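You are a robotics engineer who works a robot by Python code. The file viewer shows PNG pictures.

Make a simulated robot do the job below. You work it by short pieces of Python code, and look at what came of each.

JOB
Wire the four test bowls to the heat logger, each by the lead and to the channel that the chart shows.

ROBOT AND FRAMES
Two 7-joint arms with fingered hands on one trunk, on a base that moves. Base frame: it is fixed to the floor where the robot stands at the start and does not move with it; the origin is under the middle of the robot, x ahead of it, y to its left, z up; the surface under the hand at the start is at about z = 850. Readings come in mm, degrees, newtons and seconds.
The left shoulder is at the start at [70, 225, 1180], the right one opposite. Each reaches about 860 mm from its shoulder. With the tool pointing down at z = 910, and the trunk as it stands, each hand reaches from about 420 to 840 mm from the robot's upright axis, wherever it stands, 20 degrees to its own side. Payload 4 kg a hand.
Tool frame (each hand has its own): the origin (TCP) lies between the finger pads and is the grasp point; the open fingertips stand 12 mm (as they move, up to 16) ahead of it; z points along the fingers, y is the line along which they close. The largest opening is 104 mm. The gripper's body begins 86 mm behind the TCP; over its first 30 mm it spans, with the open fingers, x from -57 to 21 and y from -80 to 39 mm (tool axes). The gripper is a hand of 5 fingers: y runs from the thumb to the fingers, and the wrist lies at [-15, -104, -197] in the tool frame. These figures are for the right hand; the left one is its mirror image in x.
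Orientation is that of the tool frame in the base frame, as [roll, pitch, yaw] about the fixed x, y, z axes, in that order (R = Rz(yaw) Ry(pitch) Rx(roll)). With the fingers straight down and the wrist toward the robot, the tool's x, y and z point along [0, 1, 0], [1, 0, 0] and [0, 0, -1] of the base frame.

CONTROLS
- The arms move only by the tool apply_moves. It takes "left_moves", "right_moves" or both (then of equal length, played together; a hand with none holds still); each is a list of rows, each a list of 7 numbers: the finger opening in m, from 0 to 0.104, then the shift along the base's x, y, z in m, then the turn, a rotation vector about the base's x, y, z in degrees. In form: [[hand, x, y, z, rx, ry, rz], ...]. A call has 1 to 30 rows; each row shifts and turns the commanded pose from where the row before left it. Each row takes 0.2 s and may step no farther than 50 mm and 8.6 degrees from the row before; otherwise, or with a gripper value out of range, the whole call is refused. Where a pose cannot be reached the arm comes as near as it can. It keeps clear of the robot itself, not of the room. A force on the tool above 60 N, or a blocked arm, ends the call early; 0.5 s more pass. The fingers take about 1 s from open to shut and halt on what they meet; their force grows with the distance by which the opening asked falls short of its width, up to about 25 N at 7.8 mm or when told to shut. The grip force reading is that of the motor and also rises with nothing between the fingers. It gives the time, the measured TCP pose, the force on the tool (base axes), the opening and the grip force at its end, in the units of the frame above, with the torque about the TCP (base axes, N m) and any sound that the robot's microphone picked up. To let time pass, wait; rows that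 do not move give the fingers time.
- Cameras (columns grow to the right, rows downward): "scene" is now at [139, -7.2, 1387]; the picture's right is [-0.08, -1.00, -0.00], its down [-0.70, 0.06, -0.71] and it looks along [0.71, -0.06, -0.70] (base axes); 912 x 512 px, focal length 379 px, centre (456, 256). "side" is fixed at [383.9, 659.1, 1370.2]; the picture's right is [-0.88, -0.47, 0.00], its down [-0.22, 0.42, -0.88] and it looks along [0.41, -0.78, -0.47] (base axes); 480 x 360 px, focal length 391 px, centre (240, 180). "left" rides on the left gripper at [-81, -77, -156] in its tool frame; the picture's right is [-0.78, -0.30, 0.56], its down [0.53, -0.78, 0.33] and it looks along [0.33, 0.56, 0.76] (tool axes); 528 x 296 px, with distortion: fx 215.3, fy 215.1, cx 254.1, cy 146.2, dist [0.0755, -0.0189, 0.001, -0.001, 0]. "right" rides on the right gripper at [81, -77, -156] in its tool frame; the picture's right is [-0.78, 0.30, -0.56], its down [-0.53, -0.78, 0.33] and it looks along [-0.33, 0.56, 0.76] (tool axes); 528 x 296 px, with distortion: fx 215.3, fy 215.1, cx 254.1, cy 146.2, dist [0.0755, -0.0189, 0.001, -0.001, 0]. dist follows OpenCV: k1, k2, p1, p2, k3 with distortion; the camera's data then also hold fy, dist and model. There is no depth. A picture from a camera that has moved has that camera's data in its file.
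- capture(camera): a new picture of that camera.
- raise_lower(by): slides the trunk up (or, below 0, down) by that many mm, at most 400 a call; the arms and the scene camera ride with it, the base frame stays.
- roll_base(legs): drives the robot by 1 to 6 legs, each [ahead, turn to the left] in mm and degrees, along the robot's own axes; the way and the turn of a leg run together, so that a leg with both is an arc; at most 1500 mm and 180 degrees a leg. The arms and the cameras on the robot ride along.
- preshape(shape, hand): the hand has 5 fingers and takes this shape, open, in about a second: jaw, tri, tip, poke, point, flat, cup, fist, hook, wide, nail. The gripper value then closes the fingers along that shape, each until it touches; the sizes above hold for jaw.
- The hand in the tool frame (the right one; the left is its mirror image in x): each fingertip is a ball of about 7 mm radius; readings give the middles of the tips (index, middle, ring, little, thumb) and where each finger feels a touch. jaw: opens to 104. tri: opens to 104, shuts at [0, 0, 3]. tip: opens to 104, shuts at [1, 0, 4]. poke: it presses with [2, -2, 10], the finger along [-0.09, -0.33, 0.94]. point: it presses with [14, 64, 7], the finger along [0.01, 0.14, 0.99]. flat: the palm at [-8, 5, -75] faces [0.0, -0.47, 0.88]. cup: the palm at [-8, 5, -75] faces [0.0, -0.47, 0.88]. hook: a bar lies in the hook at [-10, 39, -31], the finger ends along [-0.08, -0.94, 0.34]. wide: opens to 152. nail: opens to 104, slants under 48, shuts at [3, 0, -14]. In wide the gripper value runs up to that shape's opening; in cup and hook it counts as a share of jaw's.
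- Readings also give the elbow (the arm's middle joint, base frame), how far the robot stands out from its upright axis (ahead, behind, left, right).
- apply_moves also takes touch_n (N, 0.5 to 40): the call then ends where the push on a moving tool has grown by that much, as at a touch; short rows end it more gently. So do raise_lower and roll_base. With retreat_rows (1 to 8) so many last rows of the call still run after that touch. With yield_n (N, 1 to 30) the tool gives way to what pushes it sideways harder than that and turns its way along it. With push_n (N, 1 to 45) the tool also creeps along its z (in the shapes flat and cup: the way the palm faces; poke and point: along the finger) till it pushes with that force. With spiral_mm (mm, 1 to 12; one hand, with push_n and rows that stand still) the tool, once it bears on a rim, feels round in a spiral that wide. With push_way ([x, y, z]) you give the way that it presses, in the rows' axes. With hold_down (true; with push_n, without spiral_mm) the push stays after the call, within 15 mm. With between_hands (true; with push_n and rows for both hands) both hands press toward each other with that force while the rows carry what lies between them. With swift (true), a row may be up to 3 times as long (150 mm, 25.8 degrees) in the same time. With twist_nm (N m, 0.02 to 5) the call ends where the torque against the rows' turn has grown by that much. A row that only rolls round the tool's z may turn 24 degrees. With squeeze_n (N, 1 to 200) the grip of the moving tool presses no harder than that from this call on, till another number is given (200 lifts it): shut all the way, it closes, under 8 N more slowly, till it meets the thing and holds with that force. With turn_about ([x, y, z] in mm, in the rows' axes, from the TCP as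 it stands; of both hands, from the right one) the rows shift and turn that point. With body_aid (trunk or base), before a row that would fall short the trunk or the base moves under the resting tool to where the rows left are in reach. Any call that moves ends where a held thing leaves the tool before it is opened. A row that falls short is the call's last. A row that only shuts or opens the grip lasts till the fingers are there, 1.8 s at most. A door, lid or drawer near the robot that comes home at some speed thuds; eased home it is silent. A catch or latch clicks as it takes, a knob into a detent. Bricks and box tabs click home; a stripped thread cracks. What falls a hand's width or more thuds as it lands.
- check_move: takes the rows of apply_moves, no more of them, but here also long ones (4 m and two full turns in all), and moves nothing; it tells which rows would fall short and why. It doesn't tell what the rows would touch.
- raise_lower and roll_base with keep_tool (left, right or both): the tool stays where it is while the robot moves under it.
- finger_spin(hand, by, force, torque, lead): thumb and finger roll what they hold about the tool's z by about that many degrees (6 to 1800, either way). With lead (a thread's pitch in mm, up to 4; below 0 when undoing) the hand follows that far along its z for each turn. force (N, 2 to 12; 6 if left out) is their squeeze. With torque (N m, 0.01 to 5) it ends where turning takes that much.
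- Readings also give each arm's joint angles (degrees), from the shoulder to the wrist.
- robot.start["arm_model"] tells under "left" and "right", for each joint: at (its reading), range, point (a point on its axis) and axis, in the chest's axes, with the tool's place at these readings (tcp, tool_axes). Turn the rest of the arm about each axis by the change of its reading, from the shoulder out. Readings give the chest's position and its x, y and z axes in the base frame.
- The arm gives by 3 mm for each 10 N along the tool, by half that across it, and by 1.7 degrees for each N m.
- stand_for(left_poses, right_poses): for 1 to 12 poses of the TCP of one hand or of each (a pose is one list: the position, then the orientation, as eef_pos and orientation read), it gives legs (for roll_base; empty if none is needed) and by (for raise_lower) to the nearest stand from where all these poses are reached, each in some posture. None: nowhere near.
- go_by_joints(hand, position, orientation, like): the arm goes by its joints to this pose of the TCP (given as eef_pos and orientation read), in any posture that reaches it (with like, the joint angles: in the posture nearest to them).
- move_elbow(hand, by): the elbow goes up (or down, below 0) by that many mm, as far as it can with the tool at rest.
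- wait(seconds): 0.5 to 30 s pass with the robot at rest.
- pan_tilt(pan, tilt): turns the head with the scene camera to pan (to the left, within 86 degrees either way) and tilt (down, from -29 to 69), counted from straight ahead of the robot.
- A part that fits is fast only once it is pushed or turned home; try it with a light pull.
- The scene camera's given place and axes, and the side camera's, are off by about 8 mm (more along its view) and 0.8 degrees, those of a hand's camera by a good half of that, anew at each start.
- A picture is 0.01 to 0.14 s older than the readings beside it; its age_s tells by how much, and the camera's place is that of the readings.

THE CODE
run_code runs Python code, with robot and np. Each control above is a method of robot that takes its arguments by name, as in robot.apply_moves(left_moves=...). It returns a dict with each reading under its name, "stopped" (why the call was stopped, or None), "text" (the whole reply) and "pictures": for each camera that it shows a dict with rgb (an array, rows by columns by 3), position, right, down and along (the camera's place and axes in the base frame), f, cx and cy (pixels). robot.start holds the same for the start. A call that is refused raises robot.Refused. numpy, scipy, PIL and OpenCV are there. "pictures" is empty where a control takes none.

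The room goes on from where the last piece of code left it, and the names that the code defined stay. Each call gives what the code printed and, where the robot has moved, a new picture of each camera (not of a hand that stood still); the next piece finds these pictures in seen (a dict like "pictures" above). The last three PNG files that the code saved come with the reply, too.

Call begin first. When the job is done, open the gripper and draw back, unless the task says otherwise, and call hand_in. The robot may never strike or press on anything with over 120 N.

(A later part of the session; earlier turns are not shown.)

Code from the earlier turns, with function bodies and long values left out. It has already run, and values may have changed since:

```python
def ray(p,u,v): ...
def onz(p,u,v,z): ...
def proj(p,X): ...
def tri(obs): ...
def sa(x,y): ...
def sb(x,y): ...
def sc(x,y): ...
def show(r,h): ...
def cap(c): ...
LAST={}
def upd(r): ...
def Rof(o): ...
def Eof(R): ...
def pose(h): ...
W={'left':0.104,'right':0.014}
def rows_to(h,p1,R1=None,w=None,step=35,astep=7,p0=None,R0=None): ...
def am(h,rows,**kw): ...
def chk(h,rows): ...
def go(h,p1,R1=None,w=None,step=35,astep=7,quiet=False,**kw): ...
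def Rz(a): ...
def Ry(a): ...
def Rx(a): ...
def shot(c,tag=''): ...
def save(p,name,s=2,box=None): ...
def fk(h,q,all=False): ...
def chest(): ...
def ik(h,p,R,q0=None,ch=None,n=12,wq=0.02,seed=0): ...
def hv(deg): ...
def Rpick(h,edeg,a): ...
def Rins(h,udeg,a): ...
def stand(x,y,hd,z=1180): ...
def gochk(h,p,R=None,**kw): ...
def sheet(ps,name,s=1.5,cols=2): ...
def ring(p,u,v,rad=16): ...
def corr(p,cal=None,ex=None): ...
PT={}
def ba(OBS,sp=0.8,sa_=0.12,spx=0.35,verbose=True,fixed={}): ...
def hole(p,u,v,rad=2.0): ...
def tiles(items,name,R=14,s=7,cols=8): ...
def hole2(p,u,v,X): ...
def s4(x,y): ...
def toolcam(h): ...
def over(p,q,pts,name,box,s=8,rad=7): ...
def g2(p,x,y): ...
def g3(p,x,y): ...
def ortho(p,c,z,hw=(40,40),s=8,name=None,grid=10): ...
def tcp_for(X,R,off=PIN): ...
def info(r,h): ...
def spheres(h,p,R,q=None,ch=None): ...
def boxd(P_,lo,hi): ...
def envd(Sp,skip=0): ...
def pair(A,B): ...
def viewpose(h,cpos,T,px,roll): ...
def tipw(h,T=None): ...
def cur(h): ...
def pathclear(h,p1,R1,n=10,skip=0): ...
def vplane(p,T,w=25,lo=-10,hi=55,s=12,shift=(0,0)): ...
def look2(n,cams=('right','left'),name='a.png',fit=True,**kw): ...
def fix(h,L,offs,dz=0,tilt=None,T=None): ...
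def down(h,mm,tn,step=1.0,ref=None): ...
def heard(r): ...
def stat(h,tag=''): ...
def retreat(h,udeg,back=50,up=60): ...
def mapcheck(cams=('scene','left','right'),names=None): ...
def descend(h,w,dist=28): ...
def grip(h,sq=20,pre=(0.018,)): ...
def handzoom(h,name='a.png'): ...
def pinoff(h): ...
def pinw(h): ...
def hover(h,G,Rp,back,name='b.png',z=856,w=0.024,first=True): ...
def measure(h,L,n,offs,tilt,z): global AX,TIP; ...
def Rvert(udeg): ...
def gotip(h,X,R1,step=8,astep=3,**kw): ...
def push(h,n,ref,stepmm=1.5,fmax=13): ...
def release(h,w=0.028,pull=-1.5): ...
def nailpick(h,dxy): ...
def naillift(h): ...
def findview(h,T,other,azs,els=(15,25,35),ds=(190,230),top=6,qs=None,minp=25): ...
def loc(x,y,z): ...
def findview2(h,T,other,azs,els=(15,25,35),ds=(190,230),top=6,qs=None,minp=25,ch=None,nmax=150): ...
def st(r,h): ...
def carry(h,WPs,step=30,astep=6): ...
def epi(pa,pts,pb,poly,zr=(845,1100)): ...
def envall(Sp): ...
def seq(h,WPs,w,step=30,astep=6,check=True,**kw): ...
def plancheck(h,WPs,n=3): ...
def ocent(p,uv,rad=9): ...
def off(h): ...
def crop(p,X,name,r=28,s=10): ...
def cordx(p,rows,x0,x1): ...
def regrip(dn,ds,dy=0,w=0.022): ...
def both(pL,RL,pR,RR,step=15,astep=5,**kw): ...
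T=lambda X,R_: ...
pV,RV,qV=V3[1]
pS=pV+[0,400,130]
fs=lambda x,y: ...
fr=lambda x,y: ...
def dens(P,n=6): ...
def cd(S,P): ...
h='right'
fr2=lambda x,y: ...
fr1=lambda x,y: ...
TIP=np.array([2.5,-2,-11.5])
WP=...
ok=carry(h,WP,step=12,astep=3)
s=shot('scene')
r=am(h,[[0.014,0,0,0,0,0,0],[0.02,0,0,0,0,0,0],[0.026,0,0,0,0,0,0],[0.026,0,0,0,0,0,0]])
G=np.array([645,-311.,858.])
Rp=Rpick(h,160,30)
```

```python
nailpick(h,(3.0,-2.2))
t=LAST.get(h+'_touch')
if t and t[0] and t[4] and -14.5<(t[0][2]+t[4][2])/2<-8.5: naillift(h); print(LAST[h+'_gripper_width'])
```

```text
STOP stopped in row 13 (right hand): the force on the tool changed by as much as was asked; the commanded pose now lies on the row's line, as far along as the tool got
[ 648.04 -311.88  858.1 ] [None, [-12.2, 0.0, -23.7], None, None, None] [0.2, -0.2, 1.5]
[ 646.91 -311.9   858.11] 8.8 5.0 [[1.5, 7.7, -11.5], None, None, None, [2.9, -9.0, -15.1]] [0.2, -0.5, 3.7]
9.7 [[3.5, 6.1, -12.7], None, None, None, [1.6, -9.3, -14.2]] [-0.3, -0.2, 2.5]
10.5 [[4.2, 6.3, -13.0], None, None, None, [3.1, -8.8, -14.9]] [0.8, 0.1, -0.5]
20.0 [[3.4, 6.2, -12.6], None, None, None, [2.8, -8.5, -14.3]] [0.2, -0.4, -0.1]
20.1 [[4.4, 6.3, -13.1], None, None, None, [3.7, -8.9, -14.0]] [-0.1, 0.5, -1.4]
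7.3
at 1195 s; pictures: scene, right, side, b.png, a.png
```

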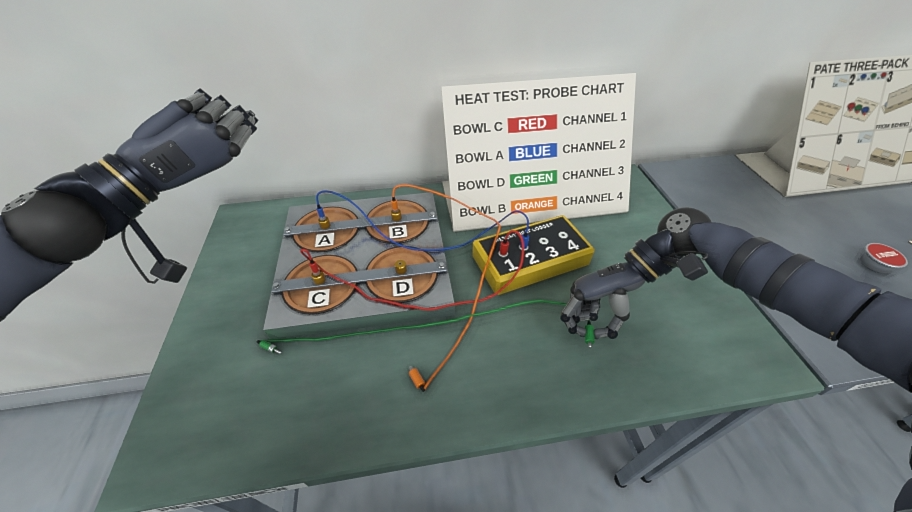

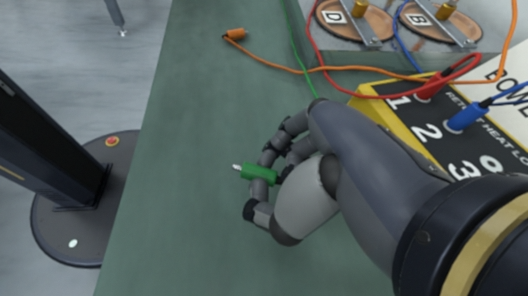

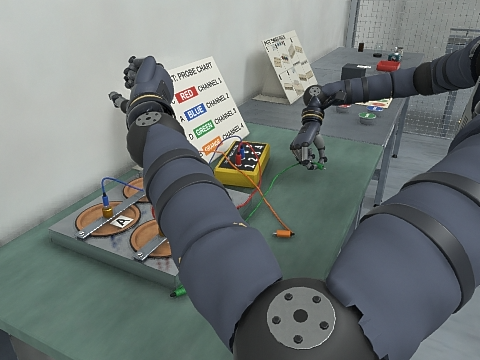

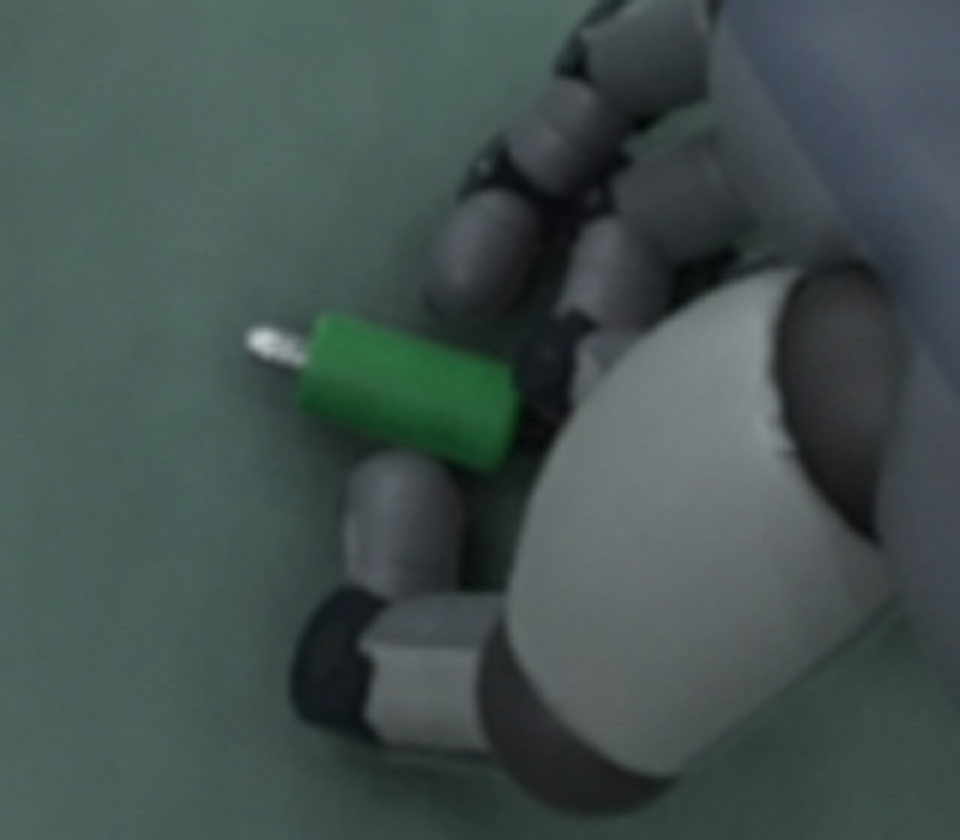

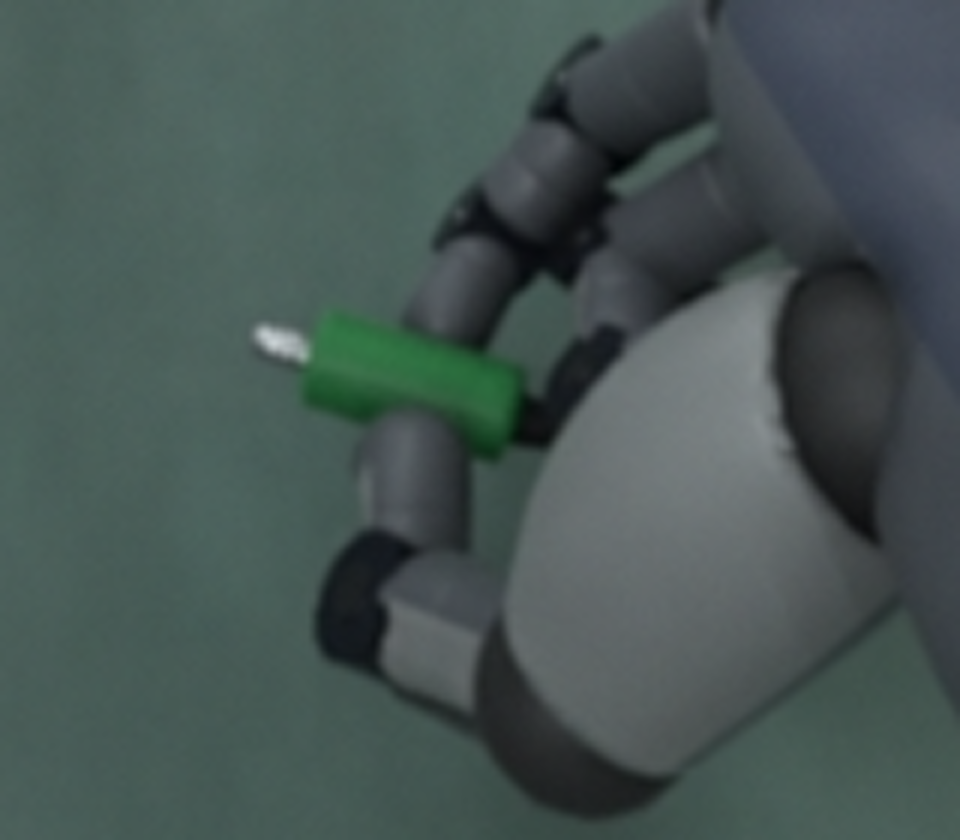

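```python
AX=np.array([np.cos(np.radians(30)),0,np.sin(np.radians(30))]); TIP=np.array([3,-1.5,-13.5])+26*AX
WP=[(np.array([680,-320,900.]),Rins(h,-5,90)),(np.array([740,-335,940.]),Rins(h,12,60)),(np.array([820,-335,955.]),Rins(h,25,36)),(PT['ch3']+[-5,-8,40],Rvert(25)),(PT['ch3']+[0,0,16],Rvert(25))]
plancheck(h,[(X-R@TIP,R) for X,R in WP])
ok=carry(h,WP[:3],step=12,astep=3)
if ok: ok=carry(h,WP[3:],step=8,astep=3)
s=shot('scene'); save(s,'a.png',3,(170,170,640,440))
```

```text
[ 706. -321.  900.] margin 39 [ 44.  61. -52.  91. 103. -70. -68.] pair 455 {'table': 28}
[ 762. -329.  952.] margin 47 [ 33.  59. -31.  94. 101. -68. -98.] pair 447 {}
[ 833. -327.  975.] margin 39 [  32.   44.  -14.   77.  102.  -76. -133.] pair 442 {}
[ 872. -302.  960.] margin 30 [  35.   36.  -13.   69.   99.  -75. -142.] pair 434 {'ch2': 8}
[ 877. -294.  936.] margin 27 [  35.   33.  -13.   66.   97.  -74. -145.] pair 430 {'logger': 24, 'ch2': -1}
t 1202.0 w 7.1 gf 20.1 [[2.4, 5.7, -13.5], None, None, None, [2.7, -9.1, -13.8]] F [1.1, 0.8, 0.0] []
tip [ 821.66 -336.75  955.75] J [42.1, 56.0, -39.9, 76.7, 121.9, -63.0, -139.0]
t 1204.7 w 7.0 gf 20.4 [[3.3, 6.2, -13.3], None, None, None, [3.1, -9.0, -13.6]] F [1.0, -0.3, -0.8] []
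tip [ 864.79 -302.25  913.58] J [41.9, 45.1, -38.7, 66.0, 120.0, -60.9, -149.5]
at 1205 s; pictures: scene, right, side, a.png
```

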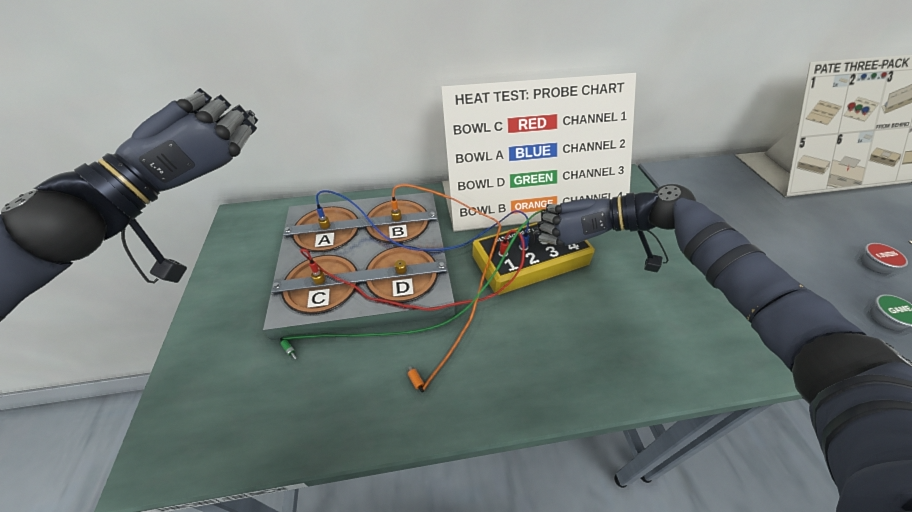

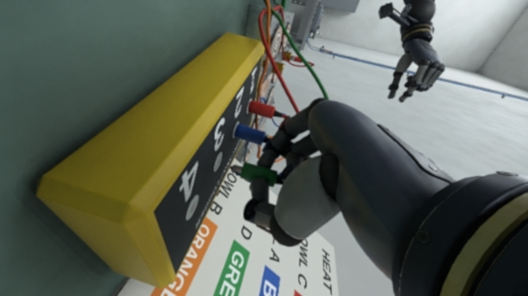

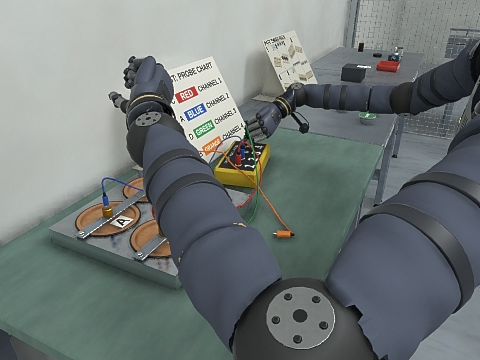

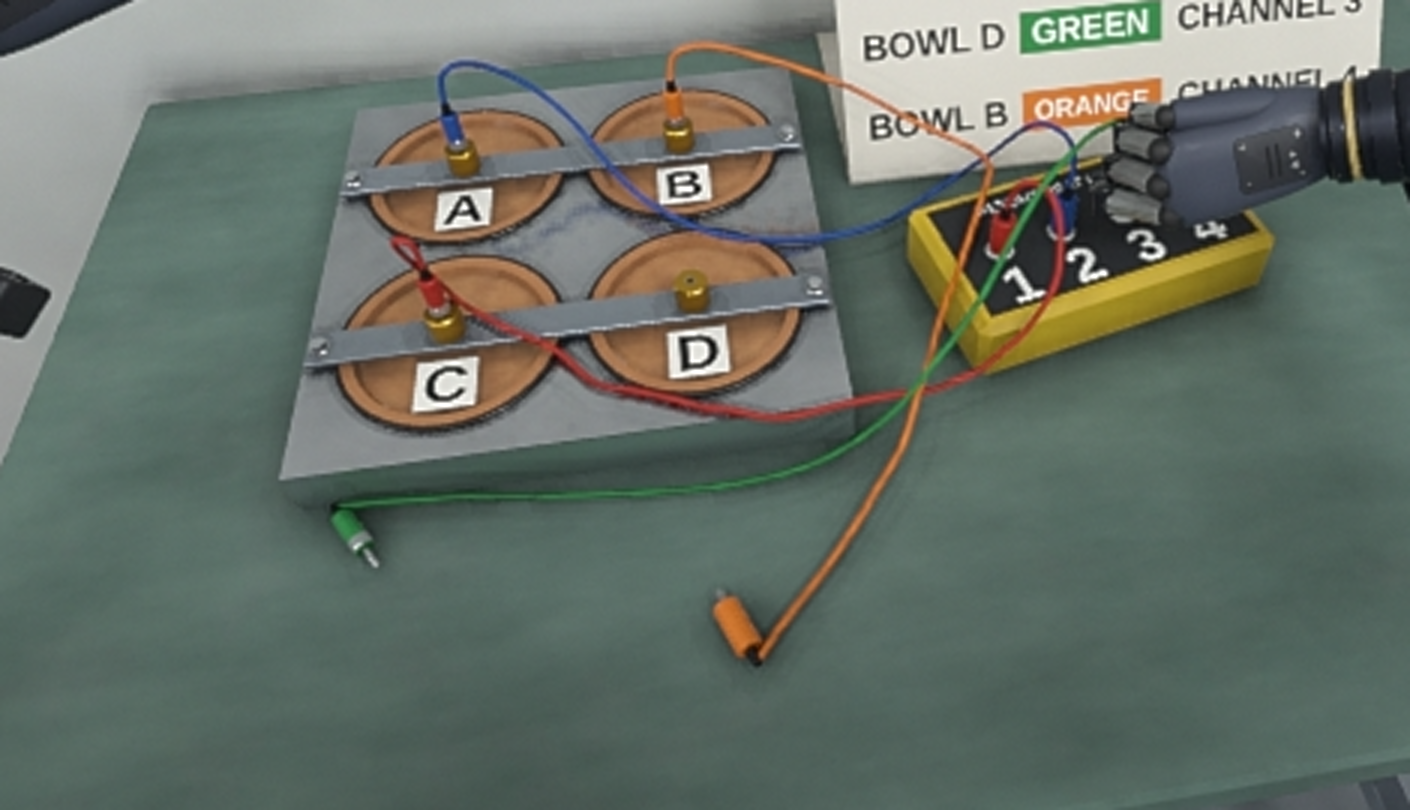

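```python
WV=[(pV+[0,250,100],RV),(pV+[0,120,50],RV),(pV,RV)]
plancheck('left',WV)
S=spheres('left',pV,RV); print(S.round())
print(pair(S,cur('right')))
```

```text
[ 857.   23. 1167.] margin 34 [ 47.  37. -49. 109.  20. -14. -32.] pair 305 {}
[ 857. -107. 1117.] margin 37 [ 51.  21. -64.  98. -25. -20.   7.] pair 170 {}
[ 857. -227. 1067.] margin 26 [ 56.   3. -78.  79. -51. -27.  34.] pair 52 {}
[[ 857. -227. 1067.   14.]
 [ 824. -249. 1081.   16.]
 [ 832. -196. 1060.   16.]
 [ 811. -228. 1102.   26.]
 [ 770. -227. 1097.   38.]
 [ 785. -177. 1072.   36.]
 [ 738. -153. 1073.   42.]
 [ 708. -121. 1066.   45.]
 [ 680.  -92. 1059.   52.]
 [ 692. -150.  970.   30.]
 [ 687. -127. 1007.   18.]]
52
at 1205 s; pictures: none, as the robot has not moved
```

```python
seq('left',WV,0.02,step=25,astep=6)
L=look2('ch3')
```

```text
left at [ 858.4 -228.  1067.2] err 1.6 0.2 J [41.3, -3.4, -56.6, 78.5, -37.7, -14.4, -1.9]
right shift px [0.64 1.27] right [ 0.79 -0.61  0.  ]
left shift px [-3.07 -0.1 ] right [-0.67 -0.74 -0.  ]
at 1210 s; pictures: scene, left, side, a.png
```

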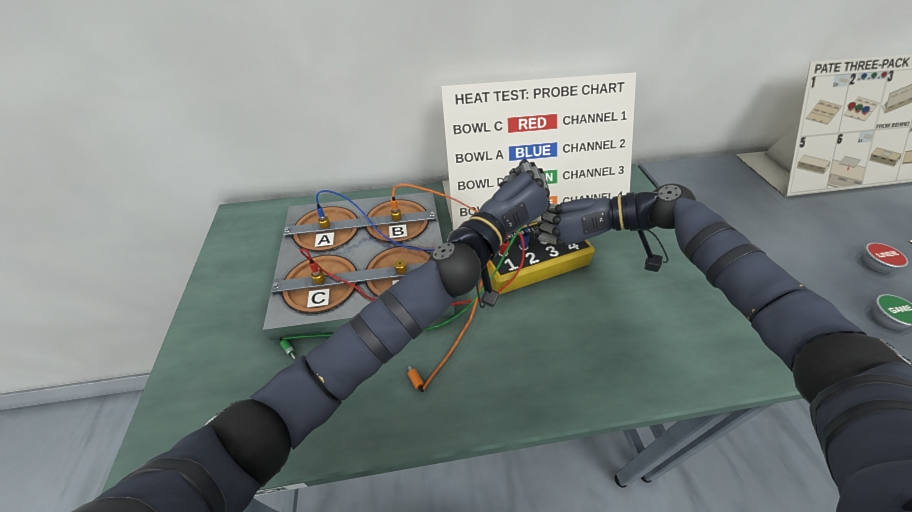

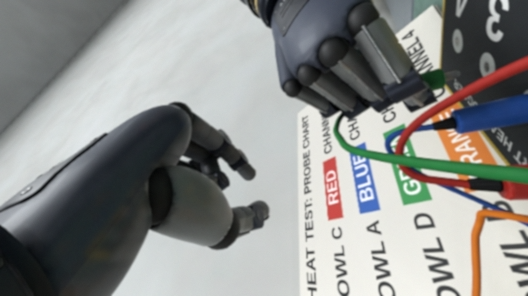

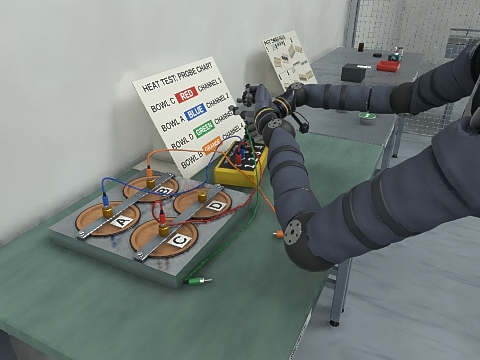

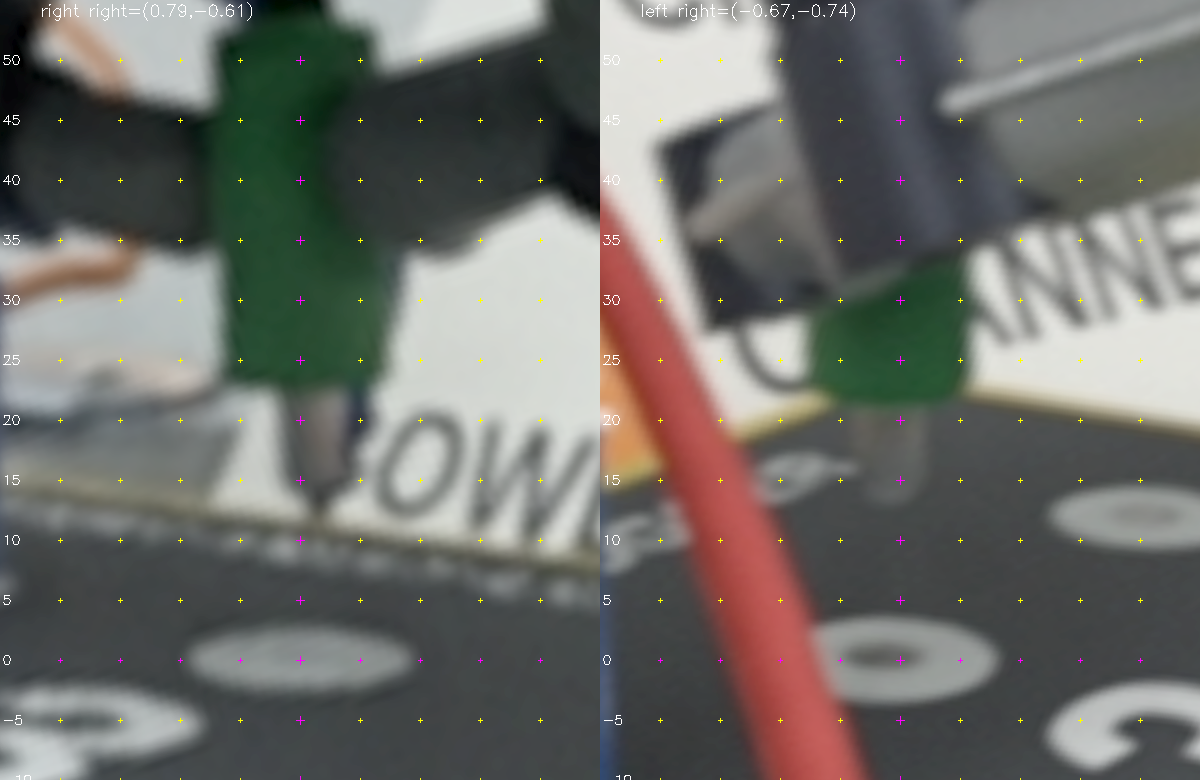

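```python
measure(h,L,'ch3',{'right':1.2,'left':0.3},{'right':-1.5,'left':1.0},13.3)
gotip(h,PT['ch3']+[0,0,5],Rvert(25),step=3,astep=2)
L=look2('ch3')
```

```text
TIP [26.59 -2.12  1.84] AX [ 0.85 -0.01  0.52] a 31.571830225617777
tip err [ 0.4   1.19 -1.02] touch [[3.2, 5.8, -13.1], None, None, None, [2.9, -9.1, -14.8]] gf 19.8 J [42.9, 44.8, -41.0, 64.4, 121.2, -60.4, -149.3]
right shift px [0.49 1.39] right [ 0.79 -0.62  0.  ]
left shift px [-3.45  0.64] right [-0.67 -0.74 -0.  ]
at 1211 s; pictures: scene, right, side, a.png
```

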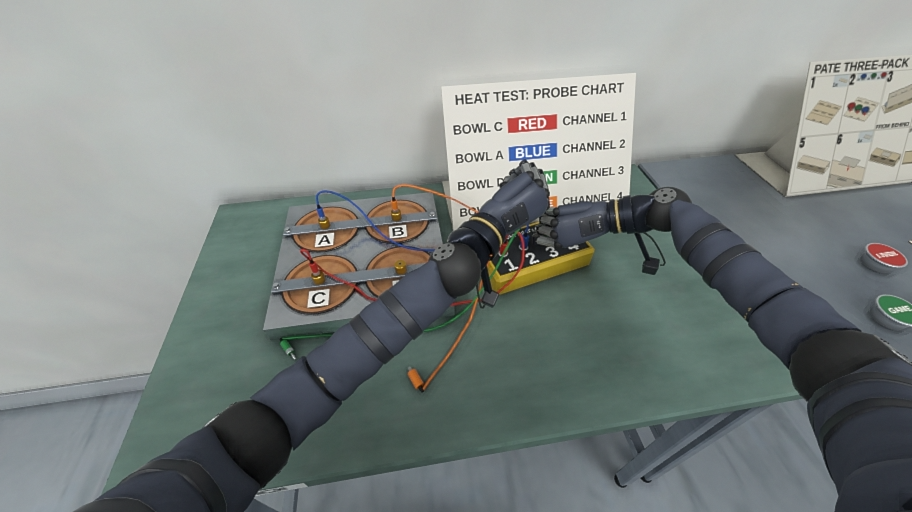

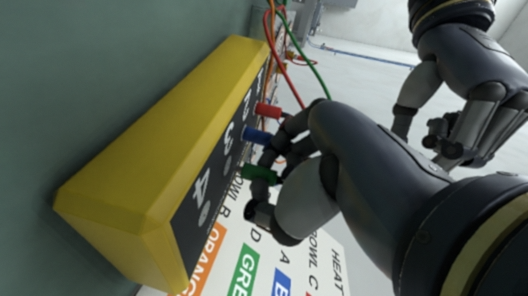

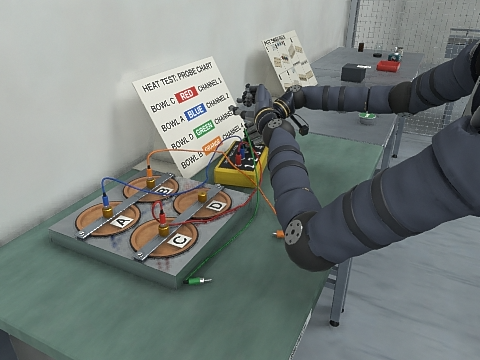

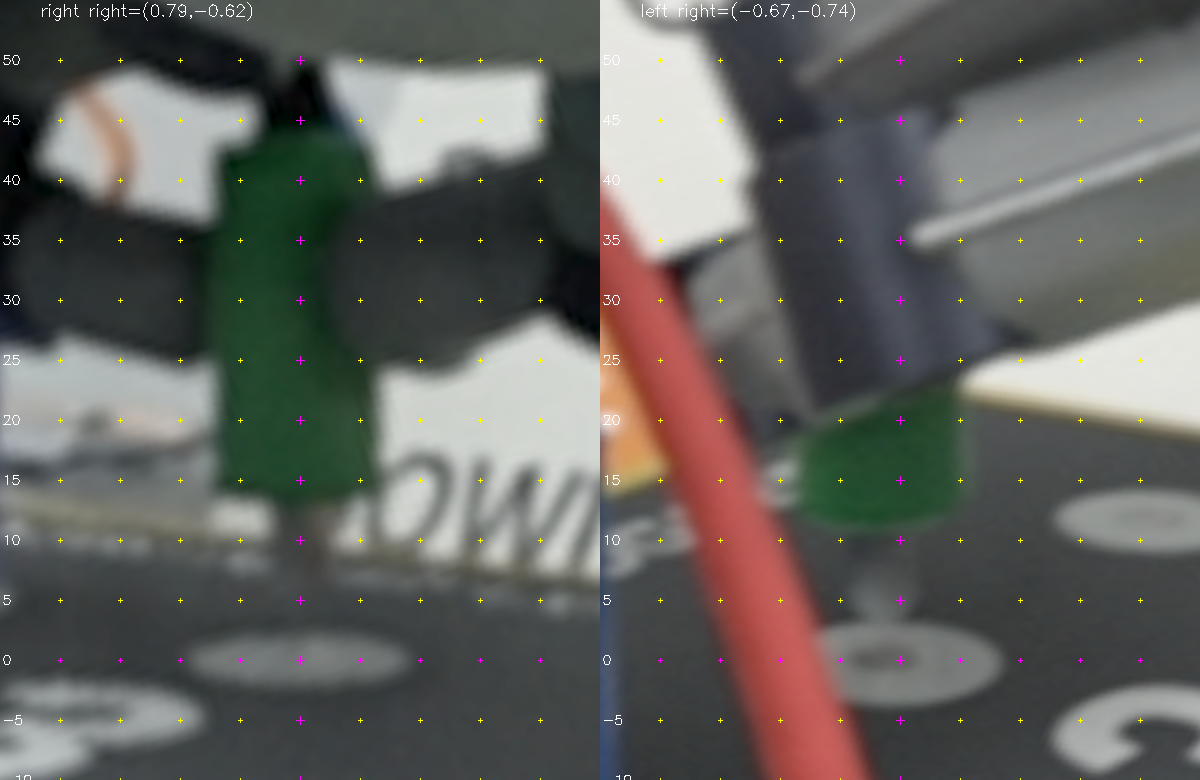

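```python
down(h,12,4,ref='ch3')
L=look2('ch3',fit=False)
```

```text
STOP stopped in row 11 (right hand): the force on the tool changed by as much as was asked; the commanded pose now lies on the row's line, as far along as the tool got
tip [-0.1   0.69 -2.12] F [0.04, -0.1, 0.86] M [0.02, 0.03, 0.01] w 7.0 19.8 touch [[2.8, 6.2, -13.1], None, None, None, [3.0, -9.0, -14.1]] []
right shift px [0. 0.] right [ 0.78 -0.62  0.  ]
left shift px [0. 0.] right [-0.67 -0.74 -0.  ]
at 1215 s; pictures: scene, right, side, a.png
```

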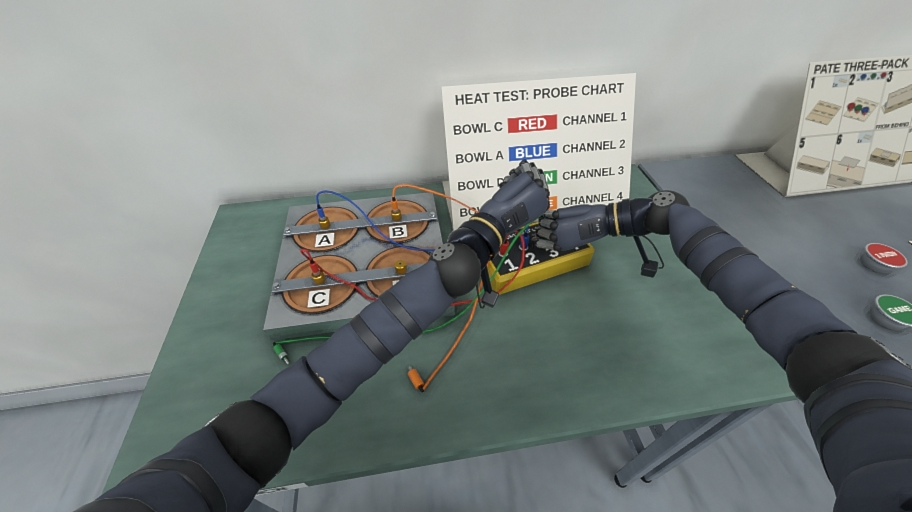

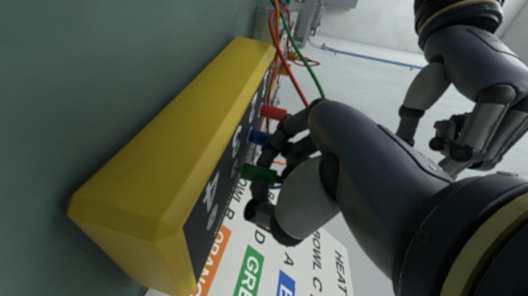

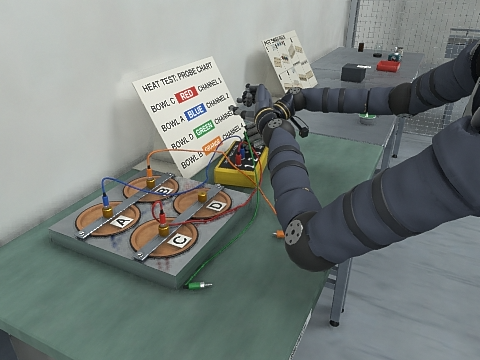

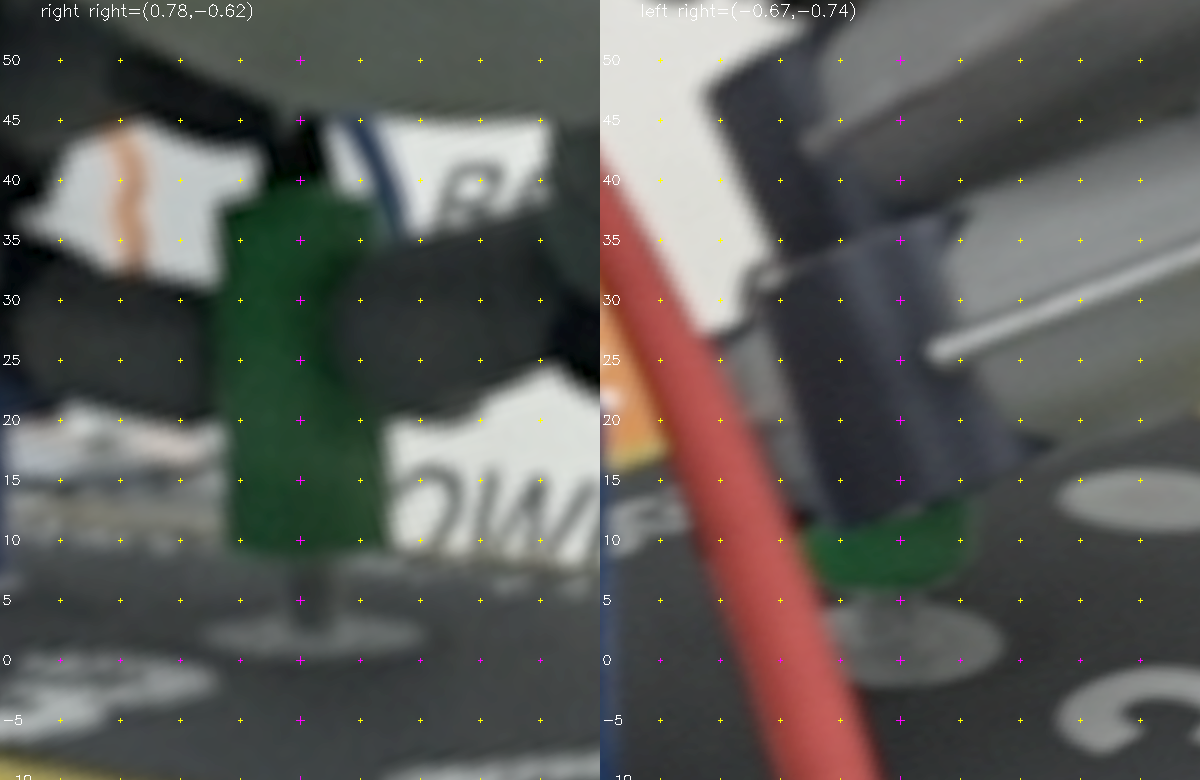

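```python
push(h,12,'ch3')
L=look2('ch3',fit=False)
```

```text
tip [ 0.3  1.2 -3. ] F [0.22, 0.79, 3.77] w 6.1 20.1 [[3.8, 6.9, -13.2], [3.0, -9.4, -13.0]] []
tip [-1.   0.8 -2.6] F [-0.28, 2.04, 4.76] w 6.1 19.8 [[4.0, 5.8, -11.9], [2.7, -7.3, -14.7]] []
tip [ 0.6  1.2 -3.1] F [-0.03, 1.49, 6.5] w 6.5 20.2 [[3.6, 6.3, -11.3], [3.2, -7.6, -12.8]] []
tip [-0.4  1.  -4.3] F [-0.19, 2.27, 7.75] w 6.5 20.3 [[4.0, 6.5, -12.6], [3.8, -7.7, -13.1]] []
tip [-0.   1.  -4.7] F [-1.27, 1.57, 9.46] w 6.5 19.9 [[4.0, 5.7, -12.1], [2.3, -8.4, -14.3]] []
tip [-0.9  1.7 -6.5] F [-0.59, 1.78, 10.44] w 6.5 19.9 [[4.6, 5.9, -11.6], [2.2, -7.8, -13.4]] []
tip [-0.5  2.2 -6. ] F [-0.45, 0.52, 12.41] w 6.5 20.2 [[4.1, 5.6, -11.8], [3.0, -7.9, -12.5]] []
tip [-0.8  1.9 -8.9] F [-0.64, 0.86, 9.4] w 6.5 20.2 [[4.4, 6.0, -13.3], [3.5, -8.2, -13.7]] ['heard: snap']
right shift px [0. 0.] right [ 0.78 -0.62  0.  ]
left shift px [0. 0.] right [-0.66 -0.75 -0.  ]
at 1224 s; pictures: scene, right, side, a.png
```

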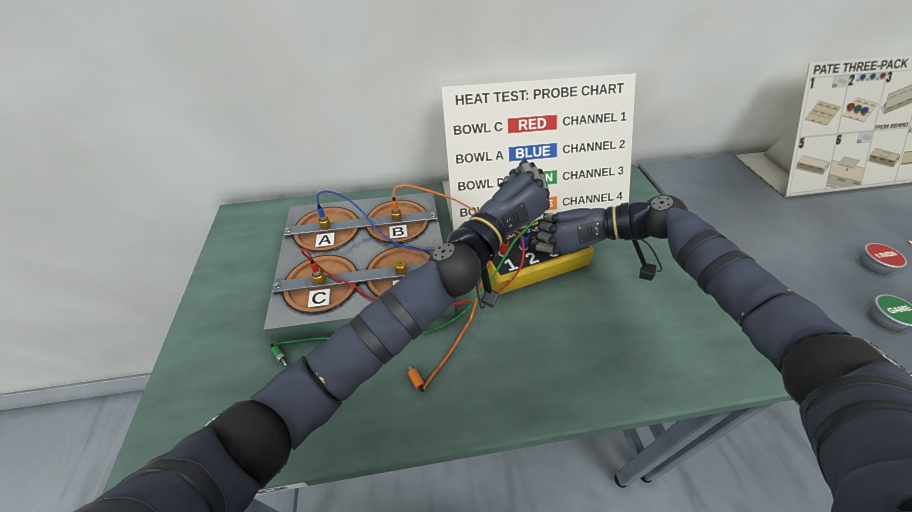

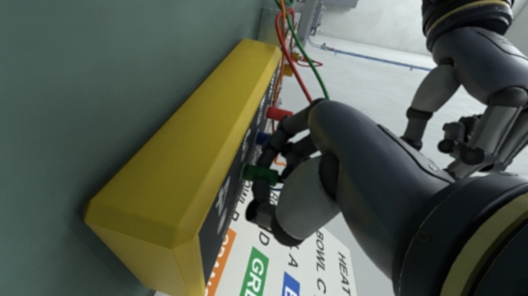

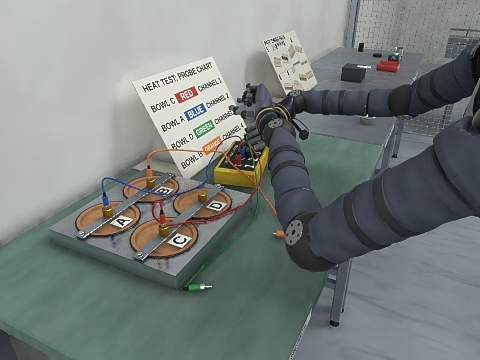

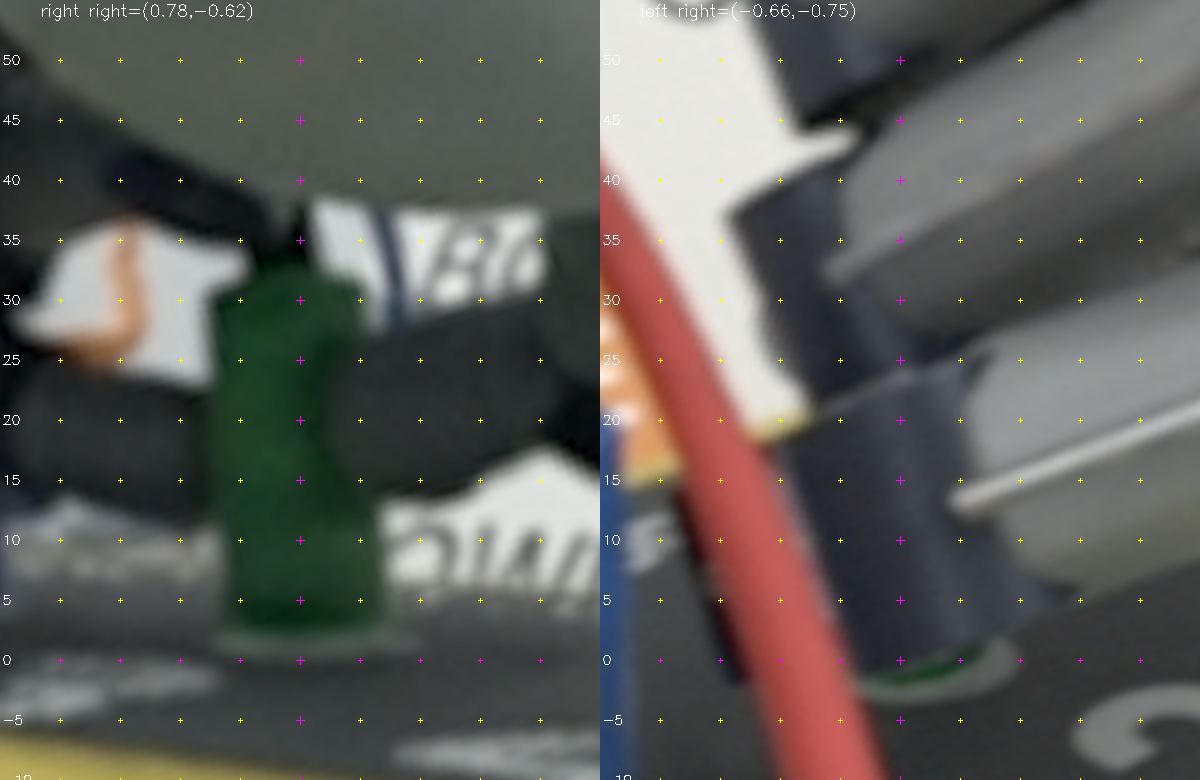

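```python
for i in range(10):
    F=LAST[h+'_mean force'][2]
    if F<-1.0: break
    d=float(np.clip((F+1.5)*0.5,0.8,3))
    r=am(h,[[W[h],0,0,d/1000,0,0,0]]); r2=upd(robot.wait(seconds=0.5)); print('z',r2[h+'_eef_pos'][2],'F',r2[h+'_mean force'],heard(r)+heard(r2))
r=am(h,[[0.012,0,0,0,0,0,0],[0.018,0,0,0,0,0,0],[0.018,0,0,0,0,0,0],[0.018,0,0,0,0,0,0]]); st(r,h)
L=look2('ch3',fit=False)
seq('left',[(pV+[0,120,50],RV),(pV+[0,250,100],RV),(pS,RV)],0.02,step=25,astep=6)
```

```text
z 913.5 F [-0.2, 0.56, 6.99] []
z 913.0 F [-0.22, 1.63, 3.26] []
z 913.4 F [-0.45, 1.39, -0.87] []
z 915.2 F [-1.07, 1.31, -3.18] []
t 1230.0 w 18.9 gf 0.1 [] F [0.1, -0.8, -0.4] []
right shift px [0. 0.] right [ 0.79 -0.61  0.  ]
left shift px [0. 0.] right [-0.67 -0.74 -0.  ]
left at [ 859.1  174.8 1197.3] err 2.5 0.3 J [55.0, 62.9, -54.8, 106.4, -0.3, 7.2, 8.0]
at 1235 s; pictures: scene, right, left, side, a.png
```

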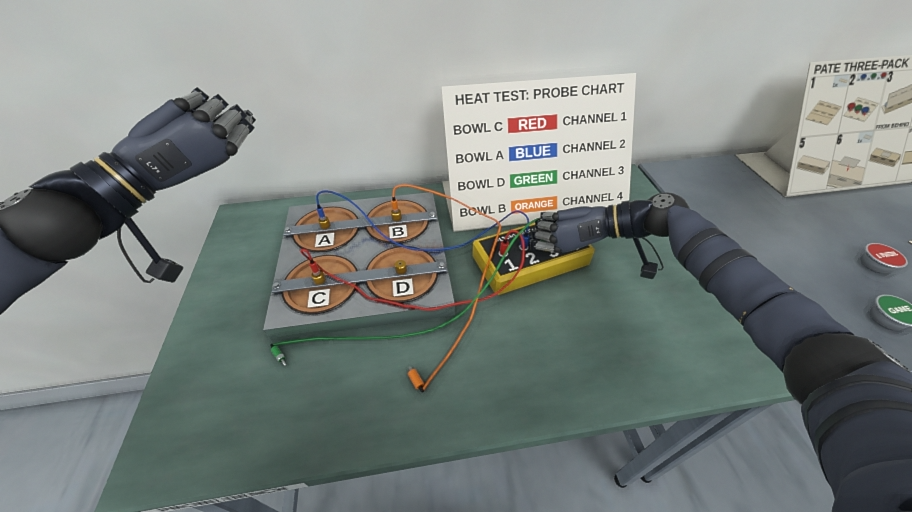

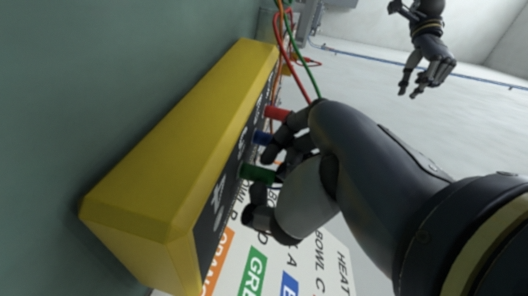

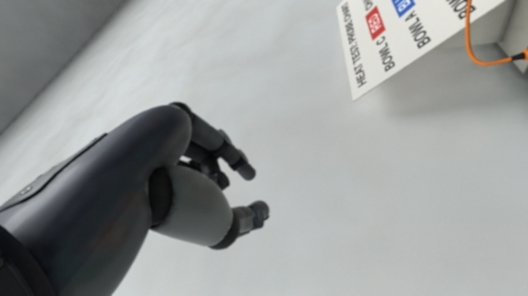

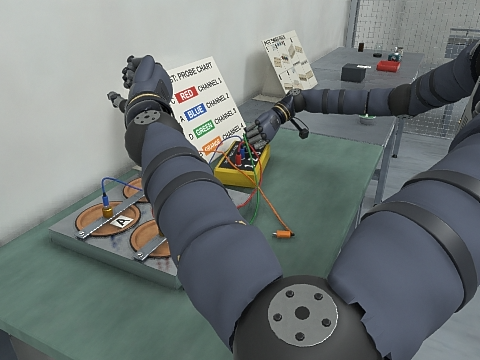

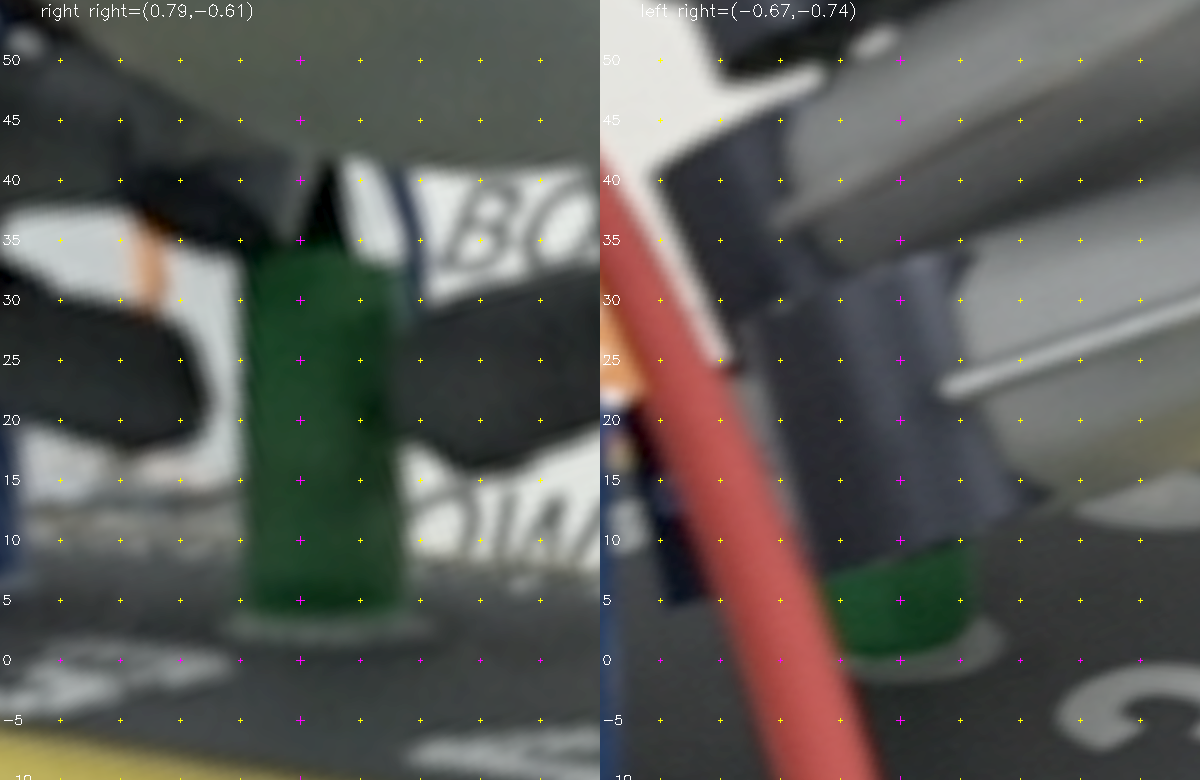

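```python
p,R=pose(h)
go(h,p-hv(25)*18+[0,0,3],R,step=5,touch_n=6)
go(h,p-hv(25)*18-hv(55)*50+[0,0,20],R,step=10)
go(h,p-hv(25)*18-hv(55)*110+[0,0,90],R,step=20)
upd(robot.wait(seconds=0.5)); s=shot('scene'); save(s,'a.png',3,(170,170,640,440)); pr=shot('right'); save(pr,'b.png',2.5)
```

```text
right at [ 859.8 -300.9  919.4] err 1.6 mm 0.0 deg F [-1.0, 0.4, 0.9] w 18.4 J [39.1, 46.8, -38.8, 67.6, 121.4, -59.9, -149.6]
right at [ 830.4 -341.1  934.7] err 1.3 mm 0.1 deg F [0.6, 0.1, -0.6] w 18.4 J [34.9, 54.2, -36.2, 72.2, 126.2, -61.7, -151.0]
right at [ 797.1 -393.8 1003.9] err 2.6 mm 0.1 deg F [0.3, -0.2, -0.1] w 18.4 J [32.2, 64.8, -29.7, 78.7, 131.4, -66.8, -147.1]
at 1240 s; pictures: scene, right, side, a.png, b.png
```

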